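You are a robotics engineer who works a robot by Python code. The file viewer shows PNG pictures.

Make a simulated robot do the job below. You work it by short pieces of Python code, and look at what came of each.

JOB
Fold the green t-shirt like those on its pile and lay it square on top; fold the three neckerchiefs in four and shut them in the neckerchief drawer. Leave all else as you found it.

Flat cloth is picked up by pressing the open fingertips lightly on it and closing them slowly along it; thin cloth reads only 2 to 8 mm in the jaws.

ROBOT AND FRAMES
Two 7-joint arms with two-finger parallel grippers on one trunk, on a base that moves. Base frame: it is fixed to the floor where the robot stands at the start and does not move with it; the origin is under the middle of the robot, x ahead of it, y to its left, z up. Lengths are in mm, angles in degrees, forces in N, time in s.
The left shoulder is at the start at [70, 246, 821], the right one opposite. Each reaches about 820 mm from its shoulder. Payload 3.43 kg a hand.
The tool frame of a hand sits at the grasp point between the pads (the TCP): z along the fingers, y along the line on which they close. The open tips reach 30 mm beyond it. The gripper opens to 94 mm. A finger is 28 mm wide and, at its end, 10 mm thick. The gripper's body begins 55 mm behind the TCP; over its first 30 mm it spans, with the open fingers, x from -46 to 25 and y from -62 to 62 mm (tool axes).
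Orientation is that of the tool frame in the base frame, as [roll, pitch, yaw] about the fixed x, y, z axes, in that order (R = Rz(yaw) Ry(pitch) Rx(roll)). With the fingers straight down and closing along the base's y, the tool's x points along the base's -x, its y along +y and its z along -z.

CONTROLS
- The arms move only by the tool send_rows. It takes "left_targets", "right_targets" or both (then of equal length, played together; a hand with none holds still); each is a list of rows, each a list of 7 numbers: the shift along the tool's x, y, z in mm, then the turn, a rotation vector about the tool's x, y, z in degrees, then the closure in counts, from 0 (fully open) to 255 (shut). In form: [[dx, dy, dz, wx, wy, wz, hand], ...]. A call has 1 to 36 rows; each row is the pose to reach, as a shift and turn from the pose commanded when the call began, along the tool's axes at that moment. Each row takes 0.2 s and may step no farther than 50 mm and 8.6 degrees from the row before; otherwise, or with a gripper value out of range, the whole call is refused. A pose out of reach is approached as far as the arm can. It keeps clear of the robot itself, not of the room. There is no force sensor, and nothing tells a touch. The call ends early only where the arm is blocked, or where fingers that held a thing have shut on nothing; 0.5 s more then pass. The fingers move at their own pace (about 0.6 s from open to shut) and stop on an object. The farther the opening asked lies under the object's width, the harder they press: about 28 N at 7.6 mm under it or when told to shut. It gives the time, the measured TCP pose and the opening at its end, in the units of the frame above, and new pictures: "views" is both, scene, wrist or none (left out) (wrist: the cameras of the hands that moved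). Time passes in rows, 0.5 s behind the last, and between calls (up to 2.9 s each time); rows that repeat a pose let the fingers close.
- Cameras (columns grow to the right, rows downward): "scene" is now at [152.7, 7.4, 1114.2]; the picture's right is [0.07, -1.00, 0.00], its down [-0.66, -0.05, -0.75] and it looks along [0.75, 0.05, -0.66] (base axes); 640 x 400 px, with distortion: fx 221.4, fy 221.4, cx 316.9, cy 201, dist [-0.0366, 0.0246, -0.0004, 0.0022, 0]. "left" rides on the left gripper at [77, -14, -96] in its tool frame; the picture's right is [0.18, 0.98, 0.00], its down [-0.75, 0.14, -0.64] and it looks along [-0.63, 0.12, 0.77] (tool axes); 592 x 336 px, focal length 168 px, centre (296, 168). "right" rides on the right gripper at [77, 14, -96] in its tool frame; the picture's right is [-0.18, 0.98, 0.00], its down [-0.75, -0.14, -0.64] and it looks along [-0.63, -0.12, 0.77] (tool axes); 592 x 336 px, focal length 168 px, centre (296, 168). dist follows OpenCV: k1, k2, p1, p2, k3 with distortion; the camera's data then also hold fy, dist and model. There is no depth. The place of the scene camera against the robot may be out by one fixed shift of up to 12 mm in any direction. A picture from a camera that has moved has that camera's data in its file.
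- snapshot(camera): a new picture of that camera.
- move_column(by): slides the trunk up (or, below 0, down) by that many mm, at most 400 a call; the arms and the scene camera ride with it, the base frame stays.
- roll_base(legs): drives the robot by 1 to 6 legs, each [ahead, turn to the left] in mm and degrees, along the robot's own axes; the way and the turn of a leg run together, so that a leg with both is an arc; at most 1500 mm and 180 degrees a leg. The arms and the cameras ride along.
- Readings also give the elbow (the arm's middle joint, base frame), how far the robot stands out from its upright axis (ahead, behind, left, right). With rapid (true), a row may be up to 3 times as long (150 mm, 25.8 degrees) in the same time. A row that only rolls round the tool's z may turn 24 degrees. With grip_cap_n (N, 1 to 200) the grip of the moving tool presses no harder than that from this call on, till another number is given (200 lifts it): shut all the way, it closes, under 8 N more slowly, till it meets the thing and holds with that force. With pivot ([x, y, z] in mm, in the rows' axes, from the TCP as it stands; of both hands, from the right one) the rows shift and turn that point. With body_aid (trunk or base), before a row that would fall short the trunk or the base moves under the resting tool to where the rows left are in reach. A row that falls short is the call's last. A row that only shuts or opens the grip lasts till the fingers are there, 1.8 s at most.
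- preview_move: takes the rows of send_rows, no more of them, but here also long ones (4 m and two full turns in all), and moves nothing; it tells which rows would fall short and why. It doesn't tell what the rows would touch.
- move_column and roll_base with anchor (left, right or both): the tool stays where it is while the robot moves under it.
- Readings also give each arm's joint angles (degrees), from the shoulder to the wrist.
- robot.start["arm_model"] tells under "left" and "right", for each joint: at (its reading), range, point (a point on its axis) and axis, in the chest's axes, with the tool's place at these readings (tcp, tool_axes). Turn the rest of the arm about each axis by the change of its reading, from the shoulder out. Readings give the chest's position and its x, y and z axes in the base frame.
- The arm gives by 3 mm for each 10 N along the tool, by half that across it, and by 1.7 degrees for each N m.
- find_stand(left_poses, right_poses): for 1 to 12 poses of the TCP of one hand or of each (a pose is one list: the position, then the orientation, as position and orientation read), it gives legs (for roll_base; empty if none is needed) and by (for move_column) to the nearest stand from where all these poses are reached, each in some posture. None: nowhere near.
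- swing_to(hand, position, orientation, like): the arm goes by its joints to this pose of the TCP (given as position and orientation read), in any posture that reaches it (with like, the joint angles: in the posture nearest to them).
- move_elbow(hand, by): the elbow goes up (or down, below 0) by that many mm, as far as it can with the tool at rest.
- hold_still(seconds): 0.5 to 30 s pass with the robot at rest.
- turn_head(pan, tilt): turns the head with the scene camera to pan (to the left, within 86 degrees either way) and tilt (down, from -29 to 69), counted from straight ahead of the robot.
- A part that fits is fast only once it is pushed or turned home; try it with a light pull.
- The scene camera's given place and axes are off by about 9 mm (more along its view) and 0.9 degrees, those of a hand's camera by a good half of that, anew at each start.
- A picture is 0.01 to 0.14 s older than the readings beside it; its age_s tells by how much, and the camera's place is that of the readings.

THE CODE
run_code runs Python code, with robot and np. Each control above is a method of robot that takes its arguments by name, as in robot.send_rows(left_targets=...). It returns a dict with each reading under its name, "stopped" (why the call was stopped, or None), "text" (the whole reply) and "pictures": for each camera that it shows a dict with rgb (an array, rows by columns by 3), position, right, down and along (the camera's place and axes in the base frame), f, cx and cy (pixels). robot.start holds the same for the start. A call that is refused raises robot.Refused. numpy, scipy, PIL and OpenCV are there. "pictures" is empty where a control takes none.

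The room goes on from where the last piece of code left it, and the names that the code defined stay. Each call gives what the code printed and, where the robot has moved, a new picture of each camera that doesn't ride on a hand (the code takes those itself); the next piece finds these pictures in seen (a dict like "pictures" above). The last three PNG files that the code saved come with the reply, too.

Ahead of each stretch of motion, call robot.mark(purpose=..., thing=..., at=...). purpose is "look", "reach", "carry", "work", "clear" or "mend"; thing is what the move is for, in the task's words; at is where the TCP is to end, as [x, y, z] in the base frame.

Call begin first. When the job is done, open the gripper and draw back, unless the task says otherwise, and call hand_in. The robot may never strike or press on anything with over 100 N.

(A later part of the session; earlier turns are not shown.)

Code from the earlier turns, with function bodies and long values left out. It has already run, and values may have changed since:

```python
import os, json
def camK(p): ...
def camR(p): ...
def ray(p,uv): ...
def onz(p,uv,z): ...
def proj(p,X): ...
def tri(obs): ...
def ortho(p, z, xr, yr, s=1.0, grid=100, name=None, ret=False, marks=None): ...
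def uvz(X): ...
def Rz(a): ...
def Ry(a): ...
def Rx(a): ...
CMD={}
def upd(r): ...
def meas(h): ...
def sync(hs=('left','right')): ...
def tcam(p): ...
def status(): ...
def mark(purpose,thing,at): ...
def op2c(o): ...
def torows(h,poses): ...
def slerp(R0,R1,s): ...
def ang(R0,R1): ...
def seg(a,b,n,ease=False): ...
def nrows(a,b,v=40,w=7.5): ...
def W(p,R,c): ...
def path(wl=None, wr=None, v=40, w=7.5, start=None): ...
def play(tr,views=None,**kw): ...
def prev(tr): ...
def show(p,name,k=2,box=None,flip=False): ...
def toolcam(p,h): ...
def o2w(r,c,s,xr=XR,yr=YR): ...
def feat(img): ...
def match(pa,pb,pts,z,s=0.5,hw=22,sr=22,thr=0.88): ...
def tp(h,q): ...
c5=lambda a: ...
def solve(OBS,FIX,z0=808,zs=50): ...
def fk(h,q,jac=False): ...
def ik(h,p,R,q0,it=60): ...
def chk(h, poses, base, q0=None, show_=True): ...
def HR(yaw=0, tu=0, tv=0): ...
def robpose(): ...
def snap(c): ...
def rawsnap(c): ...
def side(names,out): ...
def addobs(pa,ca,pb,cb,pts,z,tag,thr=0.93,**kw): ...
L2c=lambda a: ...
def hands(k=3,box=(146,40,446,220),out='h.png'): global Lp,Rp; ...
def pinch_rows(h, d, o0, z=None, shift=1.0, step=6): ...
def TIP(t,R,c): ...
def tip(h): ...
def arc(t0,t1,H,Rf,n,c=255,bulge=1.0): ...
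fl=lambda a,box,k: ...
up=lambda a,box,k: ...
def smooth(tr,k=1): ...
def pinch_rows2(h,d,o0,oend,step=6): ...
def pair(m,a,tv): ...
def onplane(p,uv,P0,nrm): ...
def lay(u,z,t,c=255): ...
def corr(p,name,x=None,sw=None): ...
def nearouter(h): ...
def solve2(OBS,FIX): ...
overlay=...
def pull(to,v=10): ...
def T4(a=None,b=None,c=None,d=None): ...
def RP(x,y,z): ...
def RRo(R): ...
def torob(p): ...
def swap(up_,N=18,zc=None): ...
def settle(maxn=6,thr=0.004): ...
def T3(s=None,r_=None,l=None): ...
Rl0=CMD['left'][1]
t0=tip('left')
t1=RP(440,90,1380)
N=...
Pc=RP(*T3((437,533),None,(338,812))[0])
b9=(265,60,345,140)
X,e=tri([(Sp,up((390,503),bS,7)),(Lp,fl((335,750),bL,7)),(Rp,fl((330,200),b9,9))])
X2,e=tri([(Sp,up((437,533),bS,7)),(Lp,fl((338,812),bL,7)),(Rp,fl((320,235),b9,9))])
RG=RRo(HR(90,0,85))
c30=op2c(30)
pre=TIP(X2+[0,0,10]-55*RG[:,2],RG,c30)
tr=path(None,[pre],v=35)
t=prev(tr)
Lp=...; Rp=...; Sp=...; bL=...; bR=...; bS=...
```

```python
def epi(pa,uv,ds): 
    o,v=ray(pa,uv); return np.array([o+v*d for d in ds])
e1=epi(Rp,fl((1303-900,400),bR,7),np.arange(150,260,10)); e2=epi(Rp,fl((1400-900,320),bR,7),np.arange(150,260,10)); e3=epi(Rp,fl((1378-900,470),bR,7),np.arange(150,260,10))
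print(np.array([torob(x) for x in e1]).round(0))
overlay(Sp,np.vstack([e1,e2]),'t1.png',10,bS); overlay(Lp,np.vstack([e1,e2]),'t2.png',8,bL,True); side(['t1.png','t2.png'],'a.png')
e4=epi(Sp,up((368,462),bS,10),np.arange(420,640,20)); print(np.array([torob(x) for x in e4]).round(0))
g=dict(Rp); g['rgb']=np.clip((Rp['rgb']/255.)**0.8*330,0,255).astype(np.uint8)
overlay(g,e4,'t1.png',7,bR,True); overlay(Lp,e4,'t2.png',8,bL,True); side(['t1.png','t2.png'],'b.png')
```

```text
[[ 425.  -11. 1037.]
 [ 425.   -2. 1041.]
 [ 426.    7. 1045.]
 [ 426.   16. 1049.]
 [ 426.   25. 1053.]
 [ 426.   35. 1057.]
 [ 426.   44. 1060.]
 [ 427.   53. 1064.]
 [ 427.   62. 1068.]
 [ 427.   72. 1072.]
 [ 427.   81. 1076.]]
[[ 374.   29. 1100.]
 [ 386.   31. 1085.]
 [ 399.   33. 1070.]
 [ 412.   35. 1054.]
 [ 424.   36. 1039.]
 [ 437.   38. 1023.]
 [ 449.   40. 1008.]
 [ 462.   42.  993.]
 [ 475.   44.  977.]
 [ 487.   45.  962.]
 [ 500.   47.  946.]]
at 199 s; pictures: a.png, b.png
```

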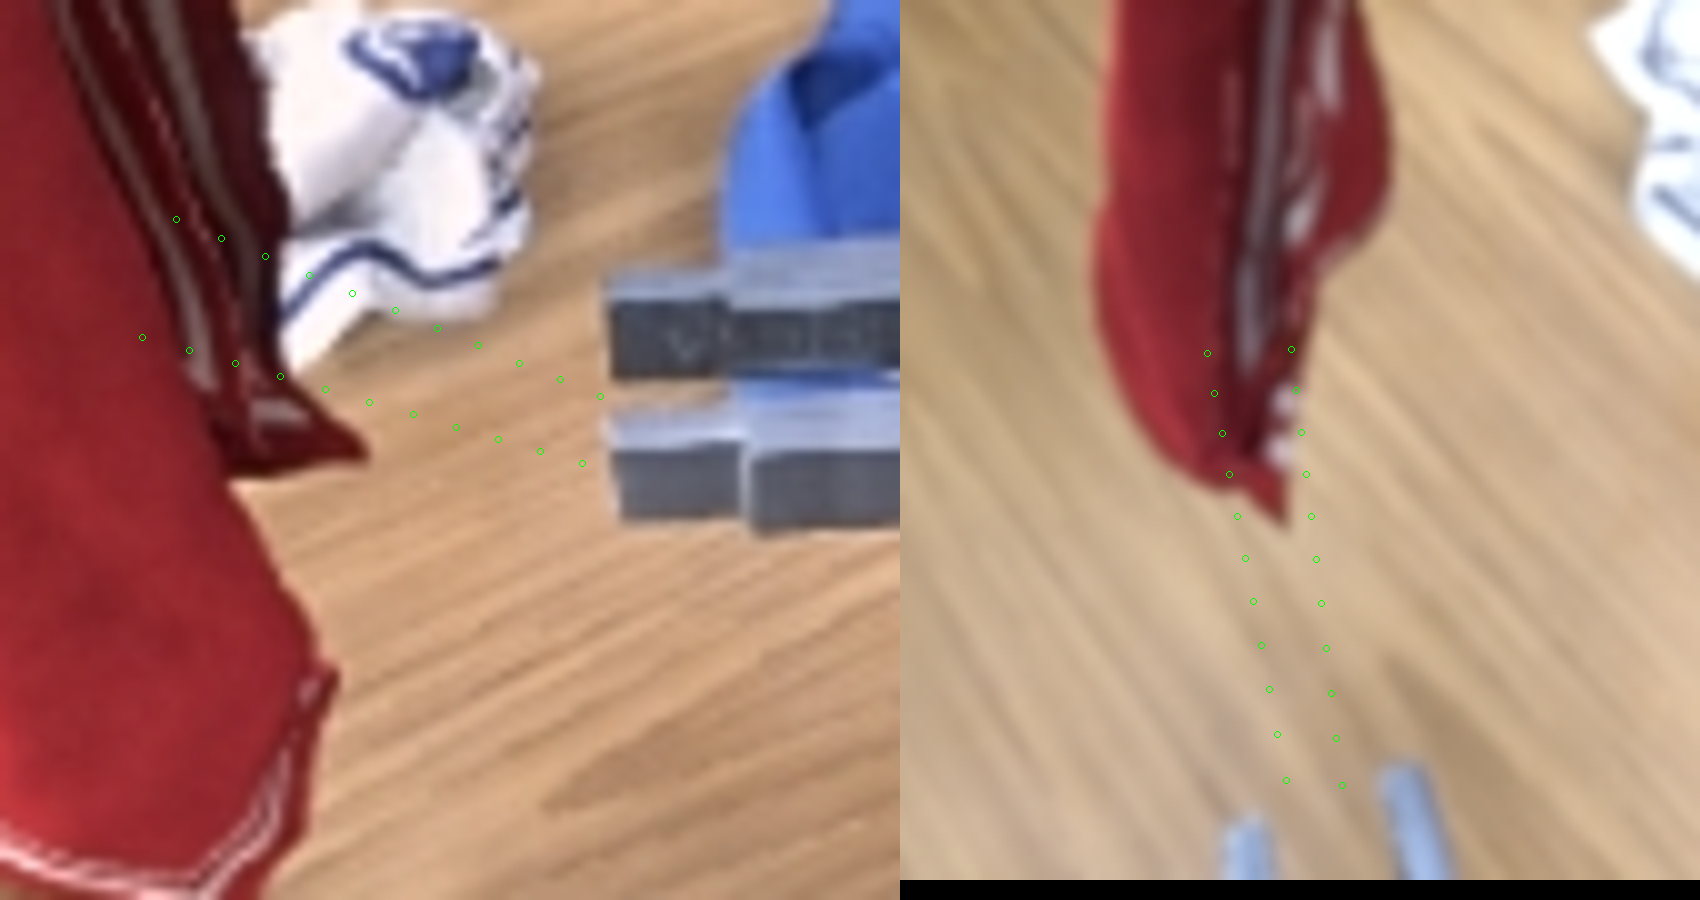

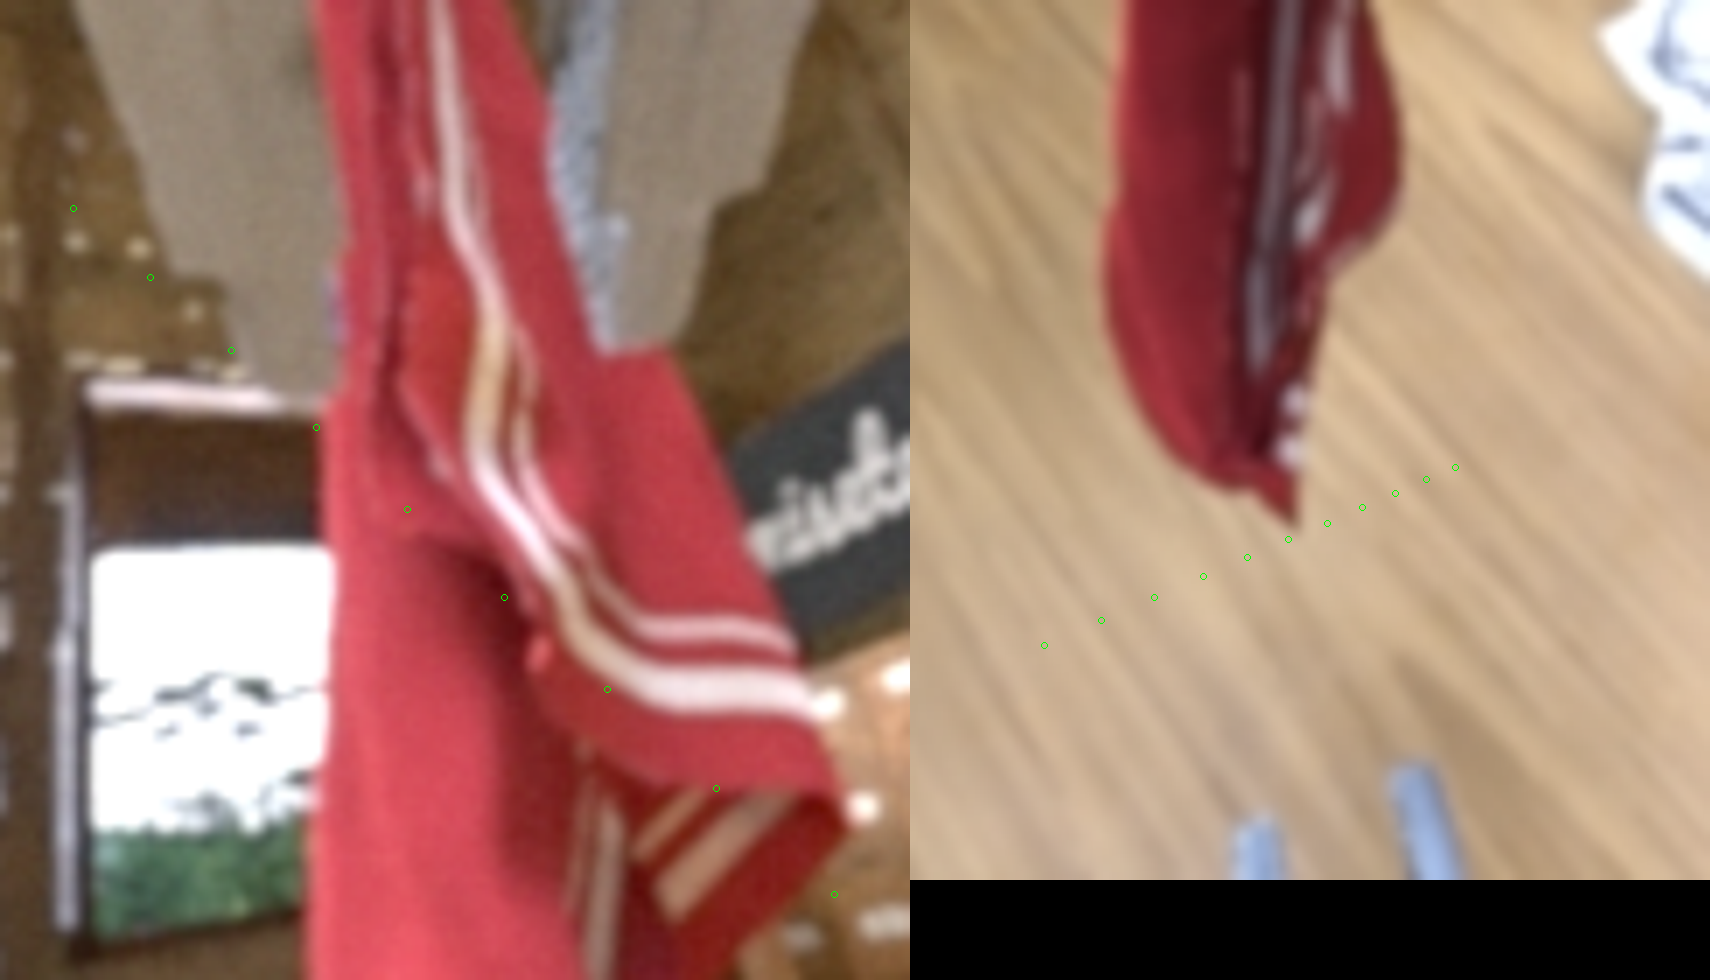

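```python
gP=RP(436,57,1034)
tr=path(None,[TIP(gP,RG,c30),TIP(gP,RG,255),TIP(gP,RG,255)],v=[18,-1,-1])
mark('reach','red neckerchief side corner',tr['right'][-1][0])
r=play(tr); status(); Sp=snap('scene'); Lp=snap('left'); Rp=snap('right')
show(Sp,'t1.png',10,bS); show(Rp,'t2.png',7,bR,True); side(['t1.png','t2.png'],'a.png'); show(Lp,'b.png',8,bL,True)
```

```text
left pos [ 631.54 -403.6  1410.2 ] cmd [ 631.73 -403.41 1410.  ] z-axis [-0.0, 0.0, -1.0] y-axis [-0.57, 0.82, 0.0] open 5.8 elbow [ 449.16 -183.31 1425.  ] q [164.4, -10.3, 14.5, 45.6, 75.9, -158.8, 153.9]
right pos [ 596.55 -455.99 1036.8 ] cmd [ 596.64 -455.75 1036.61] z-axis [0.5, 0.86, -0.09] y-axis [-0.87, 0.5, 0.0] open 1.8 elbow [ 205.48 -776.32 1072.  ] q [63.7, 49.7, 101.3, 113.9, -18.9, -32.0, -75.2]
t 201.3 robot [ 206.18 -259.87] -30.2 chest z 1159.2 out [500.0, 270.0, 310.0, 520.0] stopped None
at 202 s; pictures: scene, a.png, b.png
```

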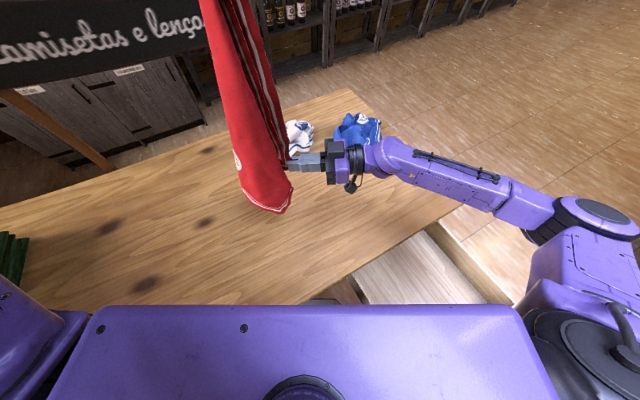

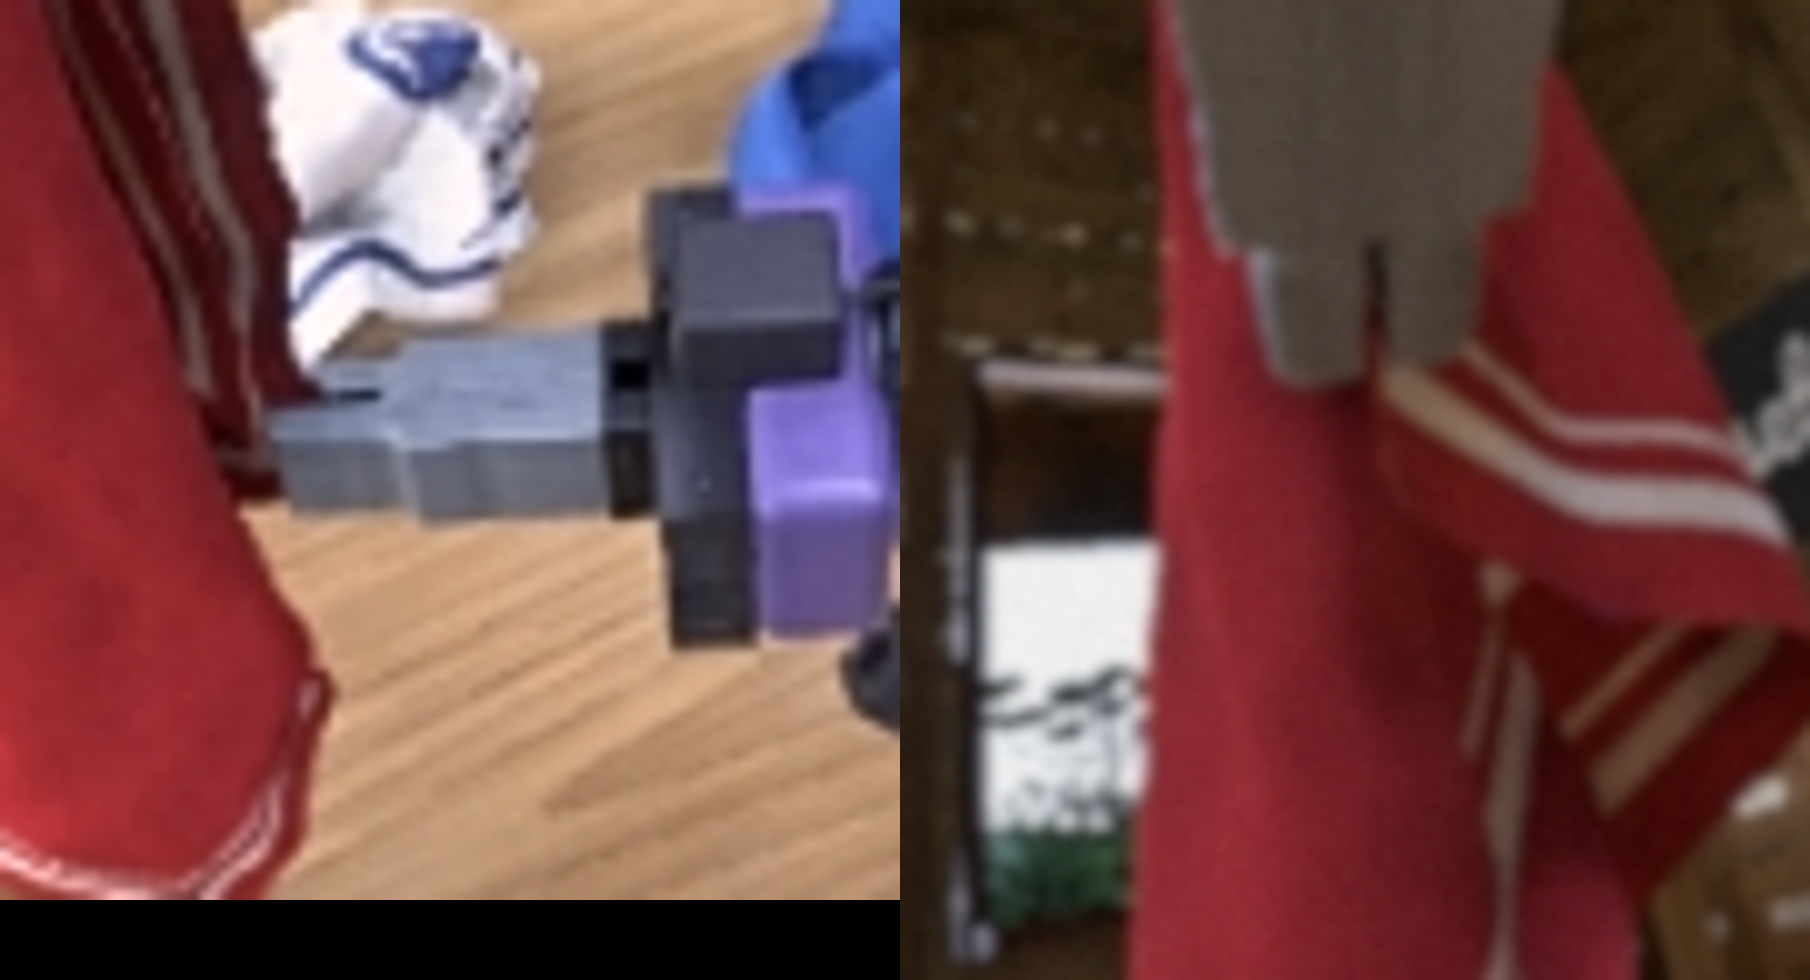

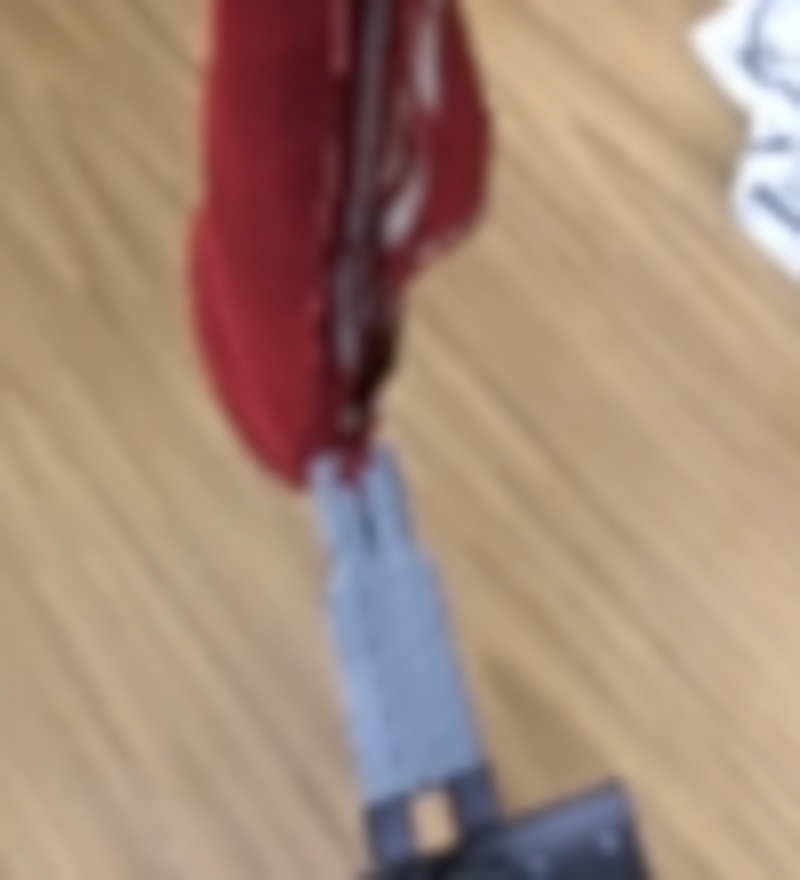

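```python
def spread(up_,D=345,x=470,z=1240,N=22,Ra1=None,Rb1=None,yawback=None):
    sg=1 if up_=='left' else -1; dn='right' if up_=='left' else 'left'
    a=torob(tip(up_)); b=torob(tip(dn)); d=np.linalg.norm(a-b)
    m0=(a+b)/2; m1=np.array([x,0,z]); ph0=np.arctan2((a-b)[2],sg*(a-b)[1])
    Ra0,Rb0=CMD[up_][1],CMD[dn][1]
    Ra1=RRo(HR(-90*sg)) if Ra1 is None else Ra1; Rb1=RRo(HR(90*sg)) if Rb1 is None else Rb1
    out={up_:[],dn:[]}
    for i in range(1,N+1):
        s0=i/N; s=0.8*s0+0.2*(0.5-0.5*np.cos(np.pi*s0)); ph=ph0*(1-s); dd_=(d+(D-d)*s)*(1-0.1*np.sin(np.pi*s))
        w=np.array([(a-b)[0]*(1-s),sg*dd_*np.cos(ph),dd_*np.sin(ph)])/2; m=m0+(m1-m0)*s
        out[up_].append(TIP(RP(*(m+w)),slerp(Ra0,Ra1,s),255)); out[dn].append(TIP(RP(*(m-w)),slerp(Rb0,Rb1,s),255))
    return out
tr=spread('left'); t=prev(tr); print(t)
if 'every row' in t:
    mark('work','red neckerchief: spread by two corners',tr['left'][-1][0])
    r=play(tr); status(); hands(3,(146,0,446,200))
```

```text
every row is in reach
left pos [ 699.37 -347.17 1270.3 ] cmd [ 699.16 -347.2  1270.  ] z-axis [-0.0, -0.0, -1.0] y-axis [0.87, -0.5, -0.0] open 5.8 elbow [ 556.22  -49.93 1396.  ] q [155.6, 26.5, 47.4, 82.8, 5.2, -119.5, -12.2]
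right pos [ 525.18 -646.21 1270.  ] cmd [ 525.62 -645.37 1270.  ] z-axis [-0.0, 0.0, -1.0] y-axis [-0.86, 0.5, 0.0] open 1.8 elbow [ 216.97 -714.8  1348.  ] q [140.3, 35.1, 71.0, 83.1, -0.5, -135.5, 7.6]
t 209.8 robot [ 206.18 -259.87] -30.2 chest z 1159.1 out [530.0, 270.0, 440.0, 470.0] stopped None
at 210 s; pictures: scene, h.png
```

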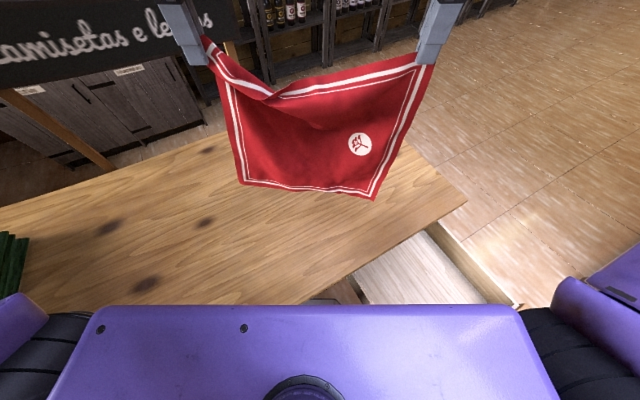

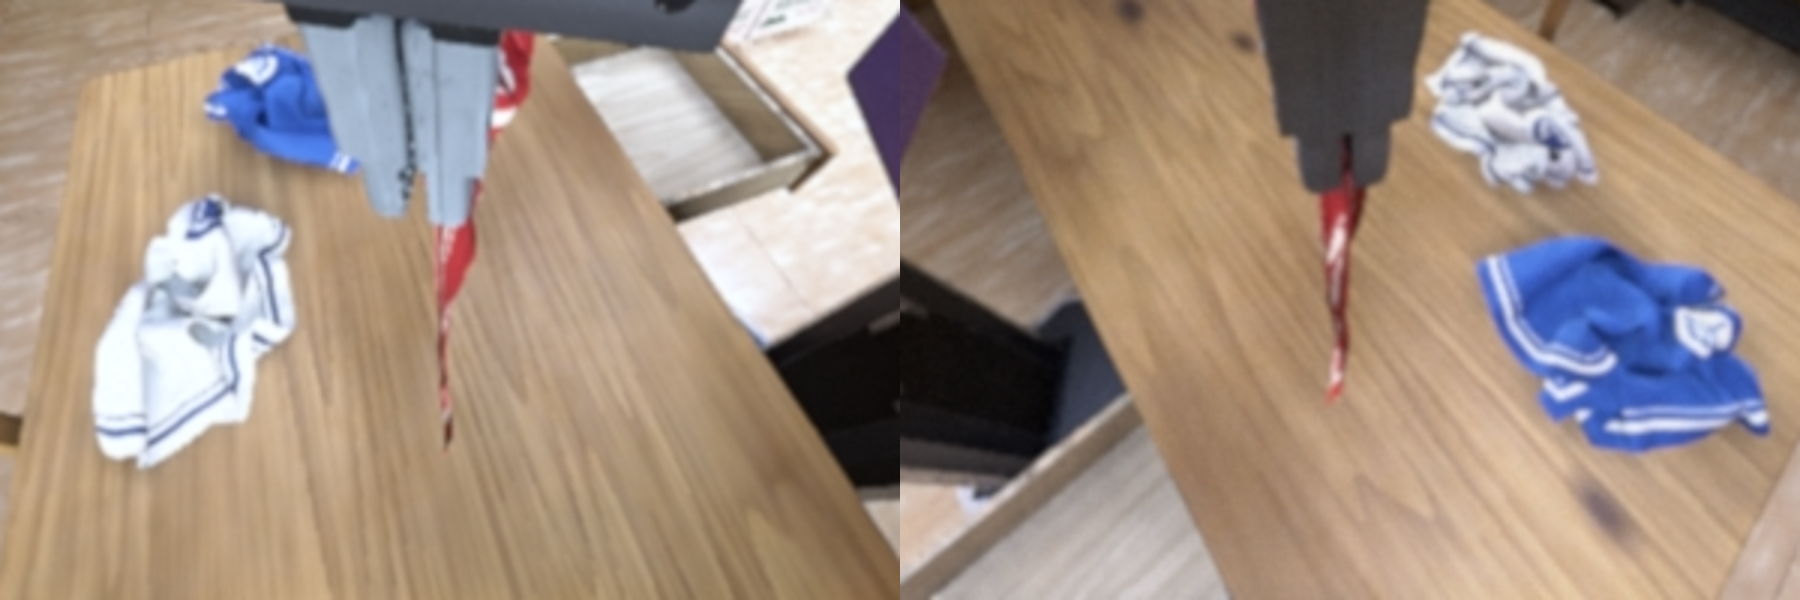

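```python
Sp=snap('scene'); show(Sp,'a.png',5,(160,0,460,215))
fw=Rz(robpose()[2])[:,0]
for uv in[(204,36),(240,183),(373,201),(435,65),(418,53),(272,95),(268,86)]: print(uv,torob(onplane(Sp,uv,tip('right'),fw)))
```

```text
(204, 36) [ 470.    152.98 1273.27]
(240, 183) [470.   210.21 906.96]
(373, 201) [ 470.   -191.59  803.82]
(435, 65) [ 470.   -195.91 1232.57]
(418, 53) [ 470.   -161.94 1250.15]
(272, 95) [ 470.     71.33 1180.66]
(268, 86) [ 470.     75.34 1197.7 ]
at 213 s; pictures: a.png
```

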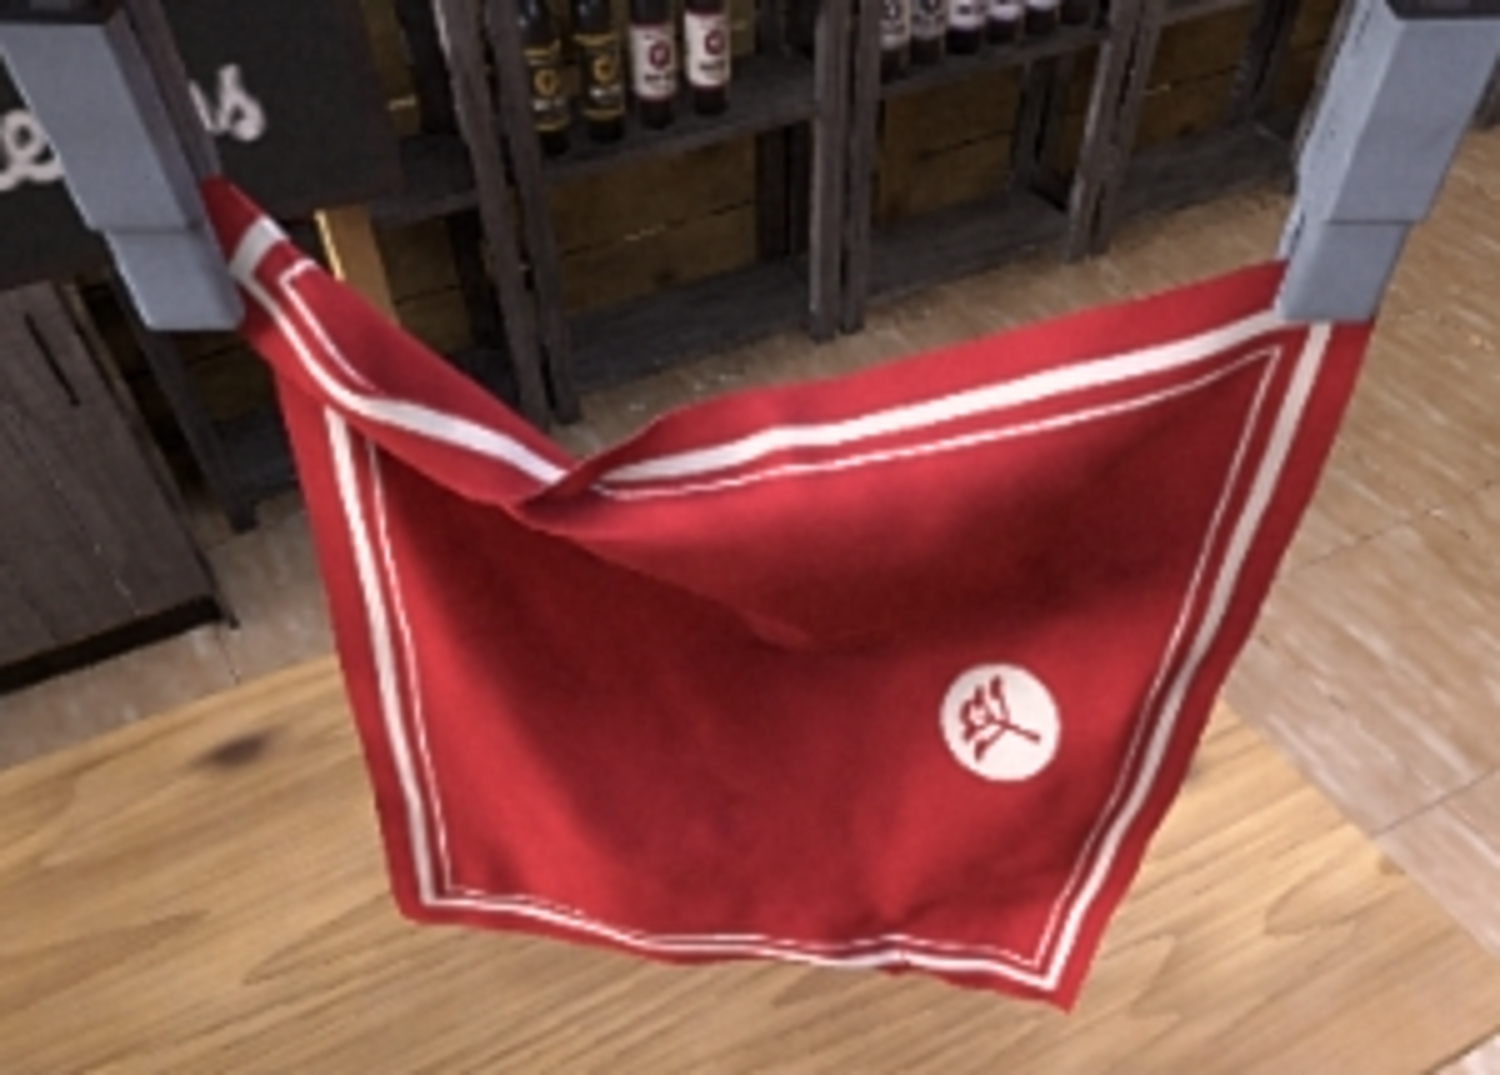

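```python
mark('carry','red neckerchief to the clear part of the table',[676,-88,1270])
r=upd(robot.roll_base(legs=[[0,30]])); sync(); status()
VC=-225; D=366
def two(u,z,tl=0,tr_=0,c=255,D_=None,ul=0):
    d=(D_ or D)/2; return TIP([u+ul,VC+d,z],HR(-90,tl),c),TIP([u,VC-d,z],HR(90,tr_),c)
def go2(keys,v,purpose,thing,sm=1,run=True):
    tr=path([k[0] for k in keys],[k[1] for k in keys],v=v)
    if sm: tr=smooth(tr,sm)
    t=prev(tr); print(len(tr['left']),t)
    if 'every row' in t and run:
        mark(purpose,thing,tr['left'][-1][0]); play(tr); status(); return True
if go2([two(600,1235),two(515,1215),two(530,1185),two(600,1150),two(700,1085),two(826,985)],[20,16,12,20,24,24],'work','red neckerchief: lay lower half on the table',2):
    Sp=snap('scene'); hands(1.5,None); ortho(Sp,801.5,(450,950),(-520,60),2,name='o.png',grid=50)
```

```text
left pos [ 674.83  -81.11 1270.  ] cmd [ 674.83  -81.11 1270.  ] z-axis [-0.0, 0.0, -1.0] y-axis [1.0, 0.01, -0.0] open 5.8 elbow [ 402.08  102.14 1395.  ] q [155.0, 27.0, 48.5, 83.2, 4.5, -120.0, -11.2]
right pos [ 679.24 -426.08 1270.1 ] cmd [ 679.24 -426.08 1270.1 ] z-axis [-0.0, -0.0, -1.0] y-axis [-1.0, -0.01, 0.0] open 1.8 elbow [ 449.23 -644.59 1349.  ] q [140.2, 35.1, 70.9, 83.3, -0.7, -135.1, 7.5]
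t 215.6 robot [ 203.6  -256.02] 0.9 chest z 1160.7 out [530.0, 270.0, 440.0, 470.0] stopped None
30 every row is in reach
left pos [ 825.23  -42.16 1015.1 ] cmd [ 826.  -42. 1015.] z-axis [0.0, 0.0, -1.0] y-axis [1.0, 0.0, 0.0] open 5.8 elbow [ 527.8   112.91 1223.  ] q [105.9, 29.9, 70.5, 66.1, -40.7, -103.1, -25.1]
right pos [ 825.52 -407.91 1015.1 ] cmd [ 826. -408. 1015.] z-axis [0.0, 0.0, -1.0] y-axis [-1.0, -0.0, -0.0] open 1.8 elbow [ 546.92 -595.47 1224.  ] q [105.3, 24.7, 71.6, 65.7, -40.4, -102.8, -19.3]
t 222.5 robot [ 203.6  -256.02] 0.9 chest z 1159.8 out [680.0, 270.0, 440.0, 420.0] stopped None
at 223 s; pictures: scene, h.png, o.png
```

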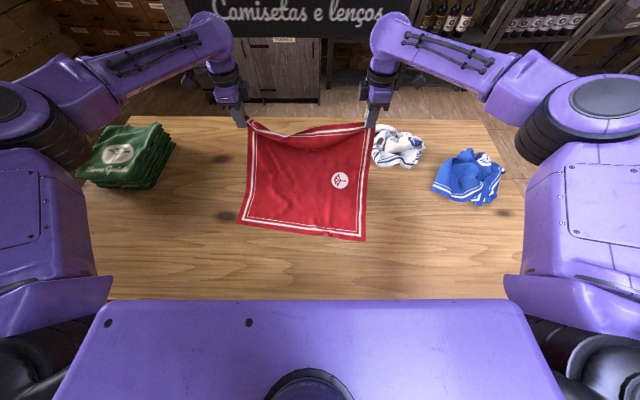

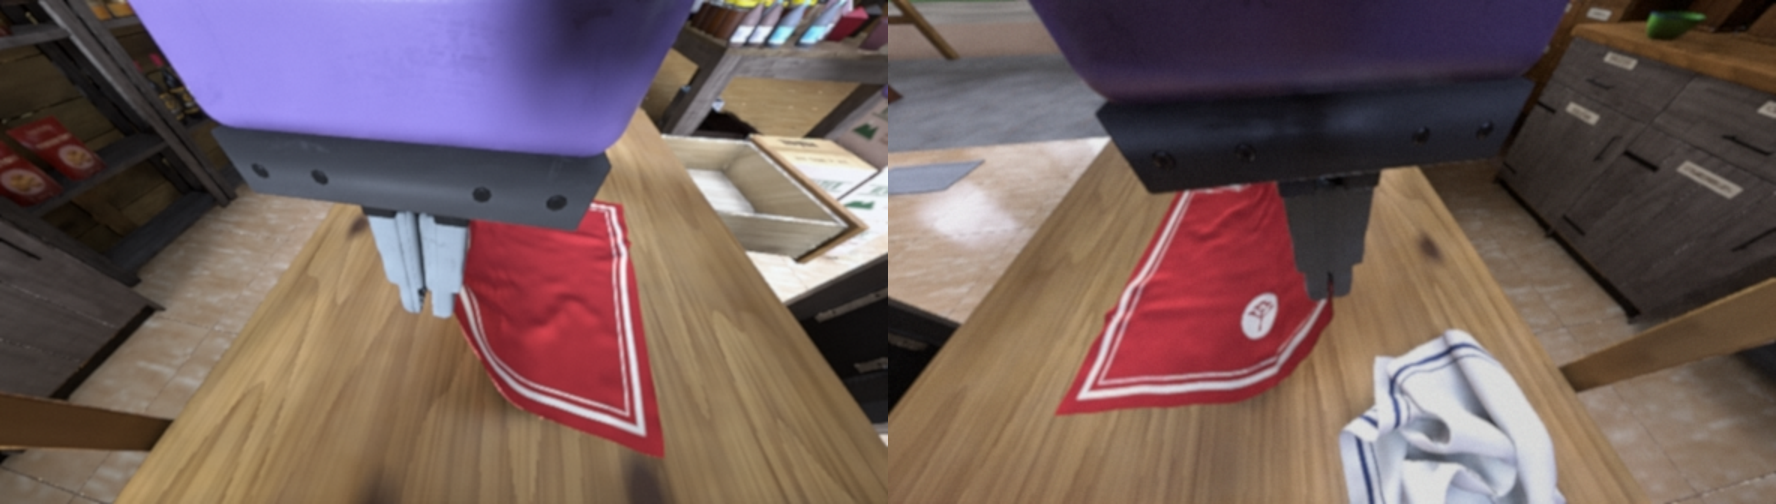

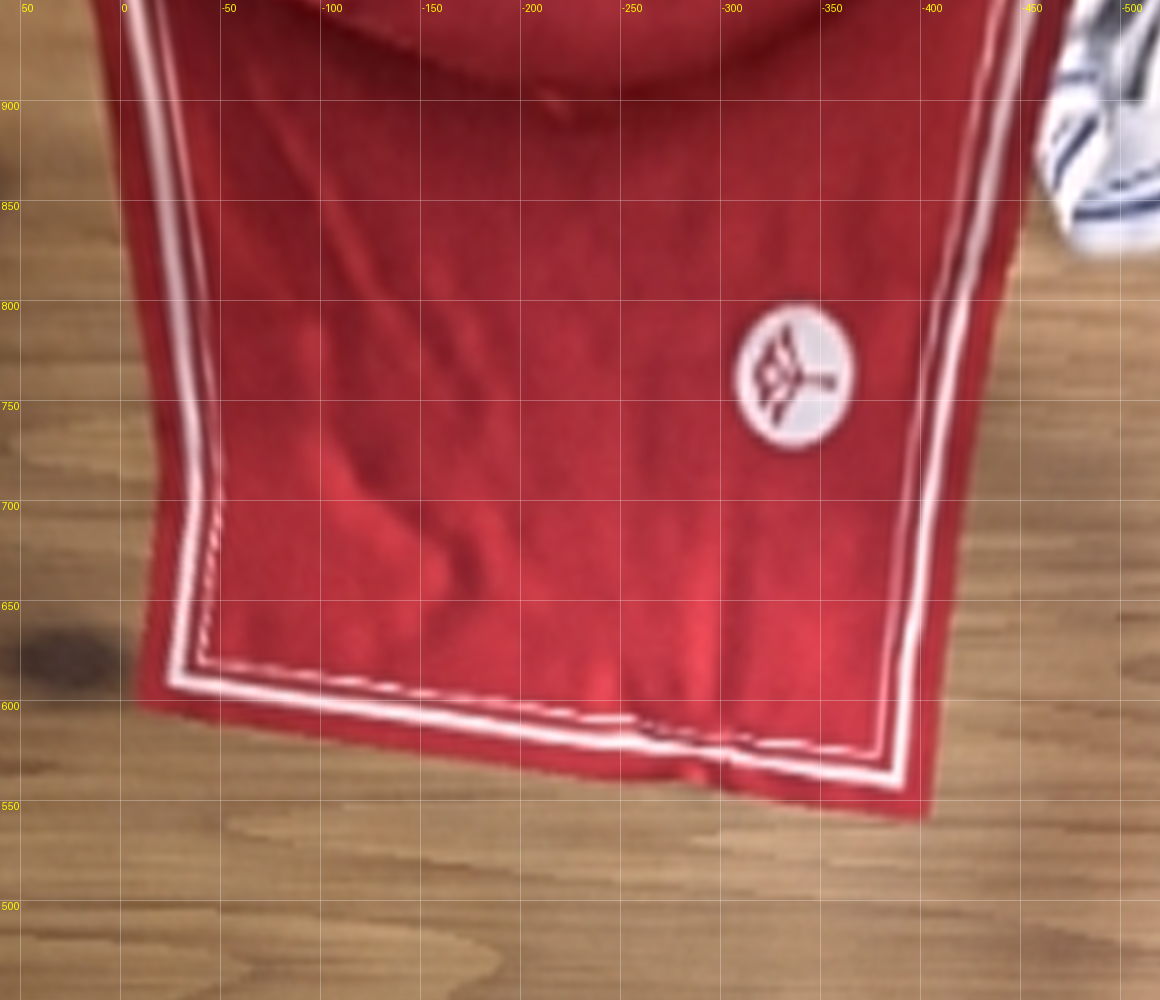

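```python
def setcloth(cl,cr):
    global CO,CA,CB,CY,CW
    cl=np.array([*cl,0.]);cr=np.array([*cr,0.]); CO=(cl+cr)/2; CB=(cl-cr)/np.linalg.norm(cl-cr); CA=np.array([CB[1],-CB[0],0]); CY=np.degrees(np.arctan2(CA[1],CA[0])); CW=np.linalg.norm(cl-cr); print('cloth',CO,CY,CW)
def CP(a,b,z): return CO+a*CA+b*CB+[0,0,z]
def CT(a,b,z,yaw,t=0,c=255,tv=0): return TIP(CP(a,b,z),Rz(CY)@HR(yaw,t,tv),c)
setcloth((596,-8),(540,-405))
keys=[(CT(200,186,948,-90,-5),CT(200,-184,980,90,5)),(CT(110,187,890,-90,-15),CT(110,-184,912,90,15)),(CT(35,188,835,-90,-25),CT(42,-184,840,90,20))]
if go2(keys,[18,20,18],'work','red neckerchief: fold in half',1):
    Sp=snap('scene'); hands(1.5,None); ortho(Sp,803,(450,850),(-520,60),2,name='o.png',grid=50)
```

```text
cloth [ 568.  -206.5    0. ] -8.0290517014108 400.930168483241
17 every row is in reach
left pos [642.02 -27.92 861.9 ] cmd [641.47 -27.   862.19] z-axis [-0.42, 0.06, -0.91] y-axis [0.9, -0.13, -0.42] open 5.8 elbow [ 499.61  170.96 1174.  ] q [96.7, 42.9, 60.7, 94.6, -38.8, -102.3, -21.4]
right pos [ 573.99 -393.52  868.4 ] cmd [ 573.73 -393.13  868.19] z-axis [0.34, -0.05, -0.94] y-axis [-0.93, 0.13, -0.34] open 1.8 elbow [ 503.25 -683.35 1199.  ] q [104.2, 43.9, 52.7, 137.6, -100.8, -82.8, 44.3]
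t 230.1 robot [ 203.6  -256.02] 0.9 chest z 1161.1 out [580.0, 270.0, 500.0, 510.0] stopped None
at 230 s; pictures: scene, h.png, o.png
```

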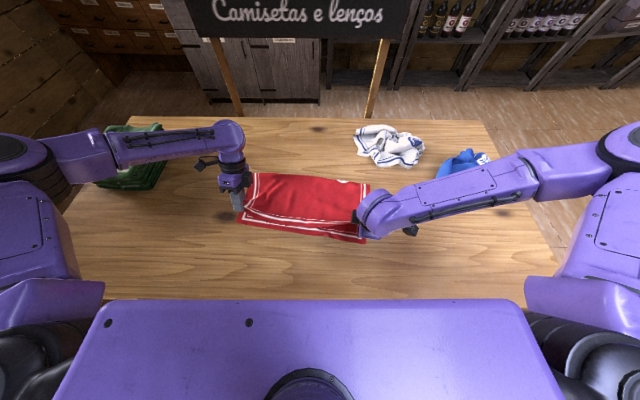

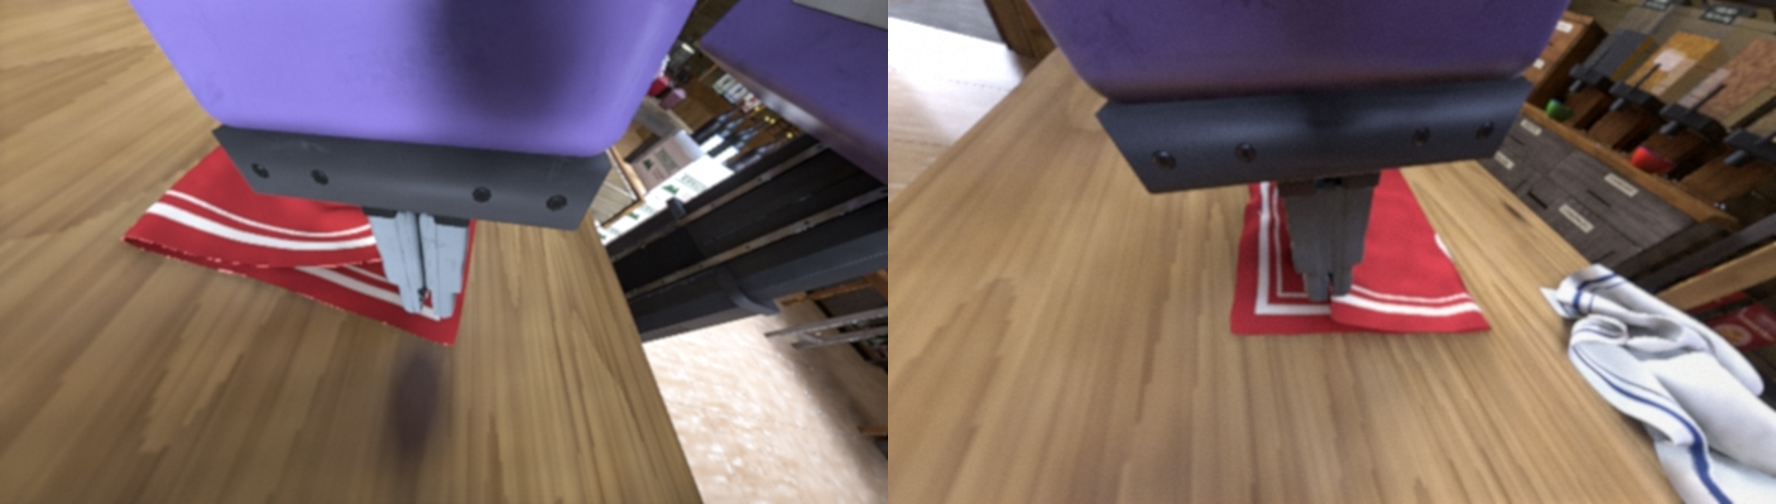

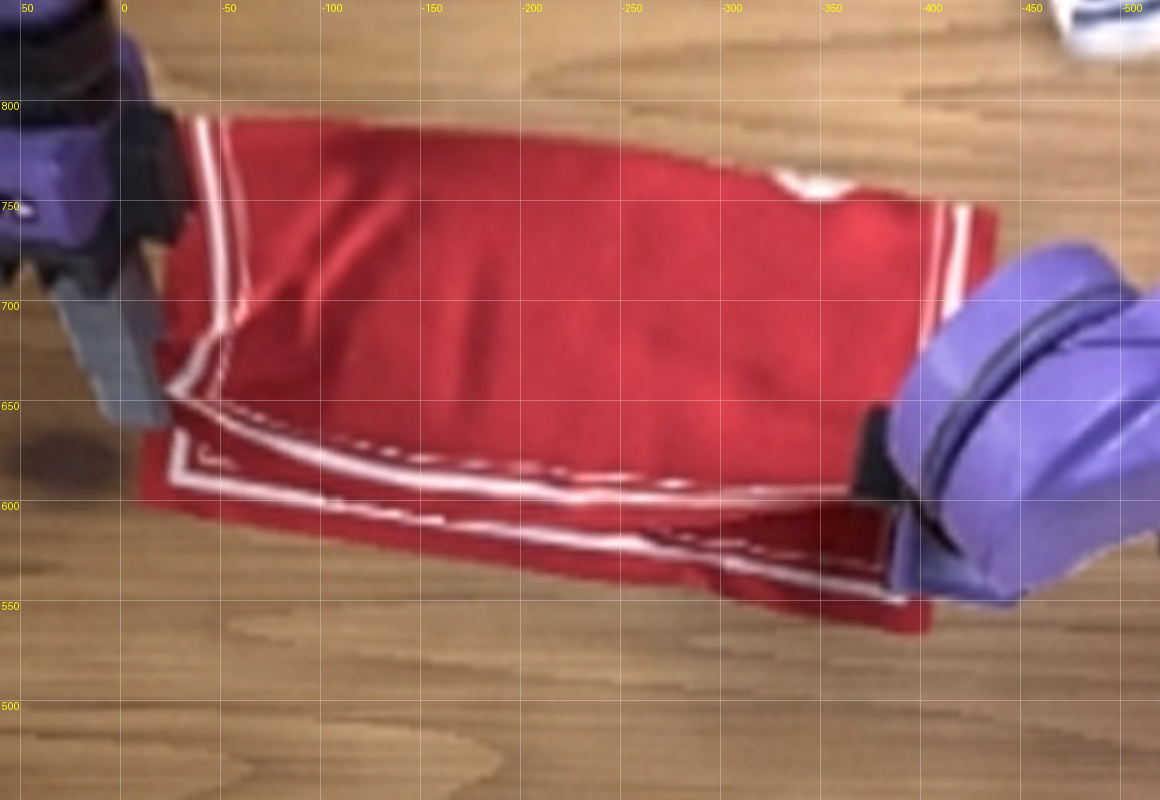

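```python
setcloth((597,-9),(534,-405))
keys=[(CT(10,193,812,-90,-35),CT(12,-186,813,90,22))]
if go2(keys,[10],'work','red neckerchief: fold in half',0):
    Sp=snap('scene'); hands(2.5,(120,0,470,220)); ortho(Sp,803,(450,850),(-520,60),2,name='o.png',grid=50)
```

```text
cloth [ 565.5 -207.     0. ] -9.03948280335512 400.98004937901834
5 every row is in reach
left pos [623.08 -21.32 837.  ] cmd [622.69 -20.67 836.57] z-axis [-0.57, 0.09, -0.82] y-axis [0.81, -0.13, -0.57] open 5.8 elbow [ 510.69  156.33 1157.  ] q [92.3, 39.2, 58.9, 88.6, -31.7, -108.3, -22.7]
right pos [ 537.41 -391.13  841.  ] cmd [ 537.03 -390.81  840.82] z-axis [0.37, -0.06, -0.93] y-axis [-0.92, 0.15, -0.37] open 1.8 elbow [ 515.54 -670.15 1179.  ] q [98.8, 40.3, 49.1, 141.0, -110.0, -87.4, 57.2]
t 231.7 robot [ 203.6  -256.02] 0.9 chest z 1162.2 out [580.0, 270.0, 490.0, 490.0] stopped None
at 232 s; pictures: scene, h.png, o.png
```

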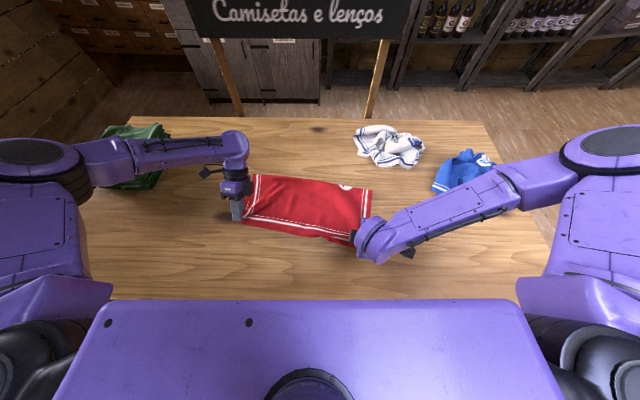

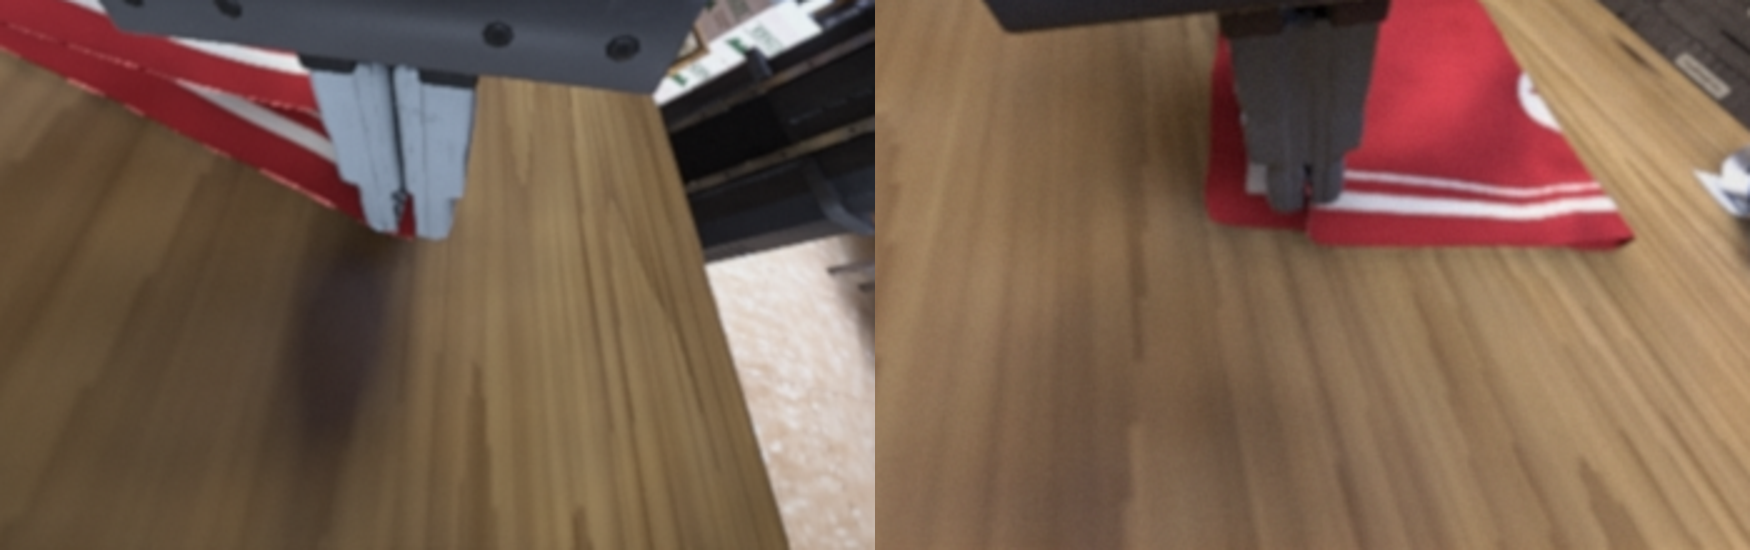

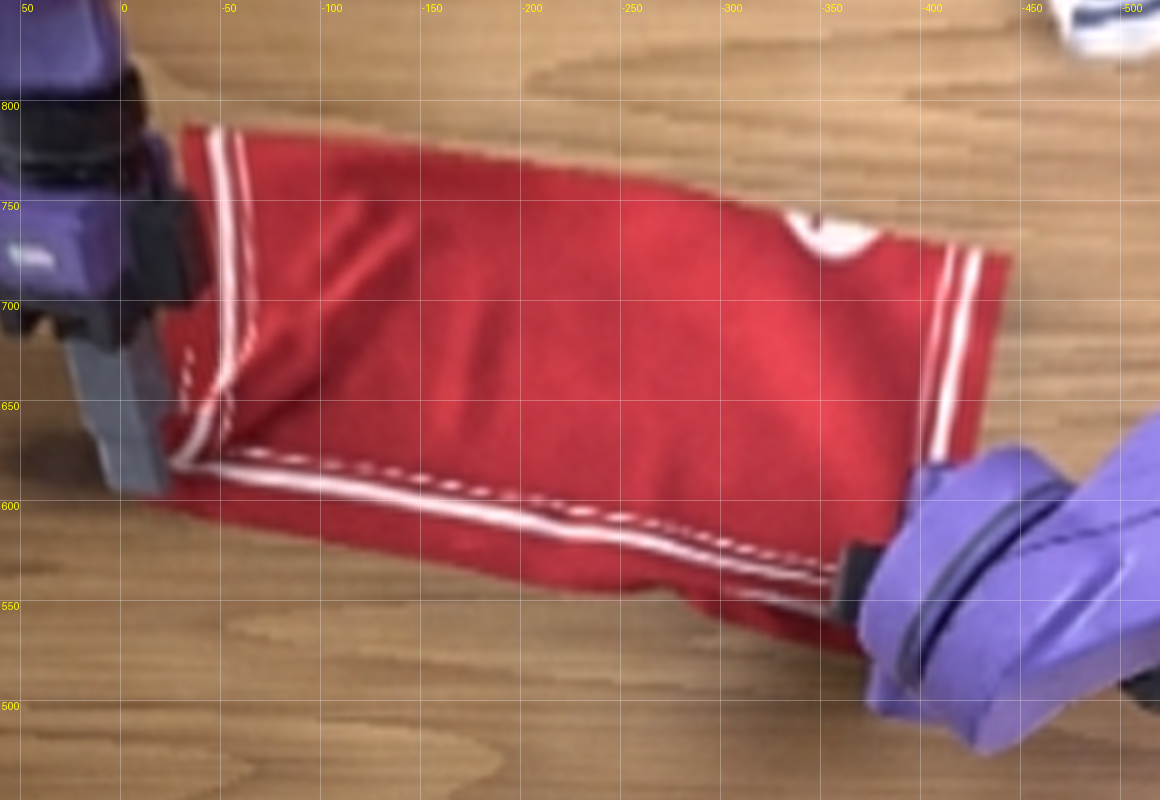

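```python
c20=op2c(20)
keys=[(CT(8,194,816,-90,-30,c20),CT(6,-186,812,90,14,c20)),(CT(-8,232,820,-90,-25,c20),CT(-30,-188,812,90,0,c20)),(CT(20,240,900,-100,-10,c30),CT(-25,-215,880,80,-5,c30))]
if go2(keys,[-3,12,28],'clear','red neckerchief folded in half',0):
    Sp=snap('scene'); hands(1.5,None); ortho(Sp,803,(450,850),(-520,60),2,name='o.png',grid=50)
```

```text
11 every row is in reach
left pos [627.89  25.11 929.6 ] cmd [628.1   26.06 929.54] z-axis [-0.17, 0.03, -0.98] y-axis [0.93, -0.32, -0.17] open 30.4 elbow [ 417.51  240.46 1188.  ] q [105.0, 64.1, 65.8, 113.8, -49.7, -103.4, -30.3]
right pos [ 509.48 -416.5   909.9 ] cmd [ 509.61 -415.81  909.89] z-axis [-0.09, 0.01, -1.0] y-axis [-0.94, 0.32, 0.09] open 30.8 elbow [ 455.89 -727.09 1213.  ] q [111.8, 56.1, 55.6, 140.8, -65.4, -83.6, 33.8]
t 234.8 robot [ 203.6  -256.02] 0.9 chest z 1160.5 out [510.0, 270.0, 570.0, 550.0] stopped None
at 235 s; pictures: scene, h.png, o.png
```

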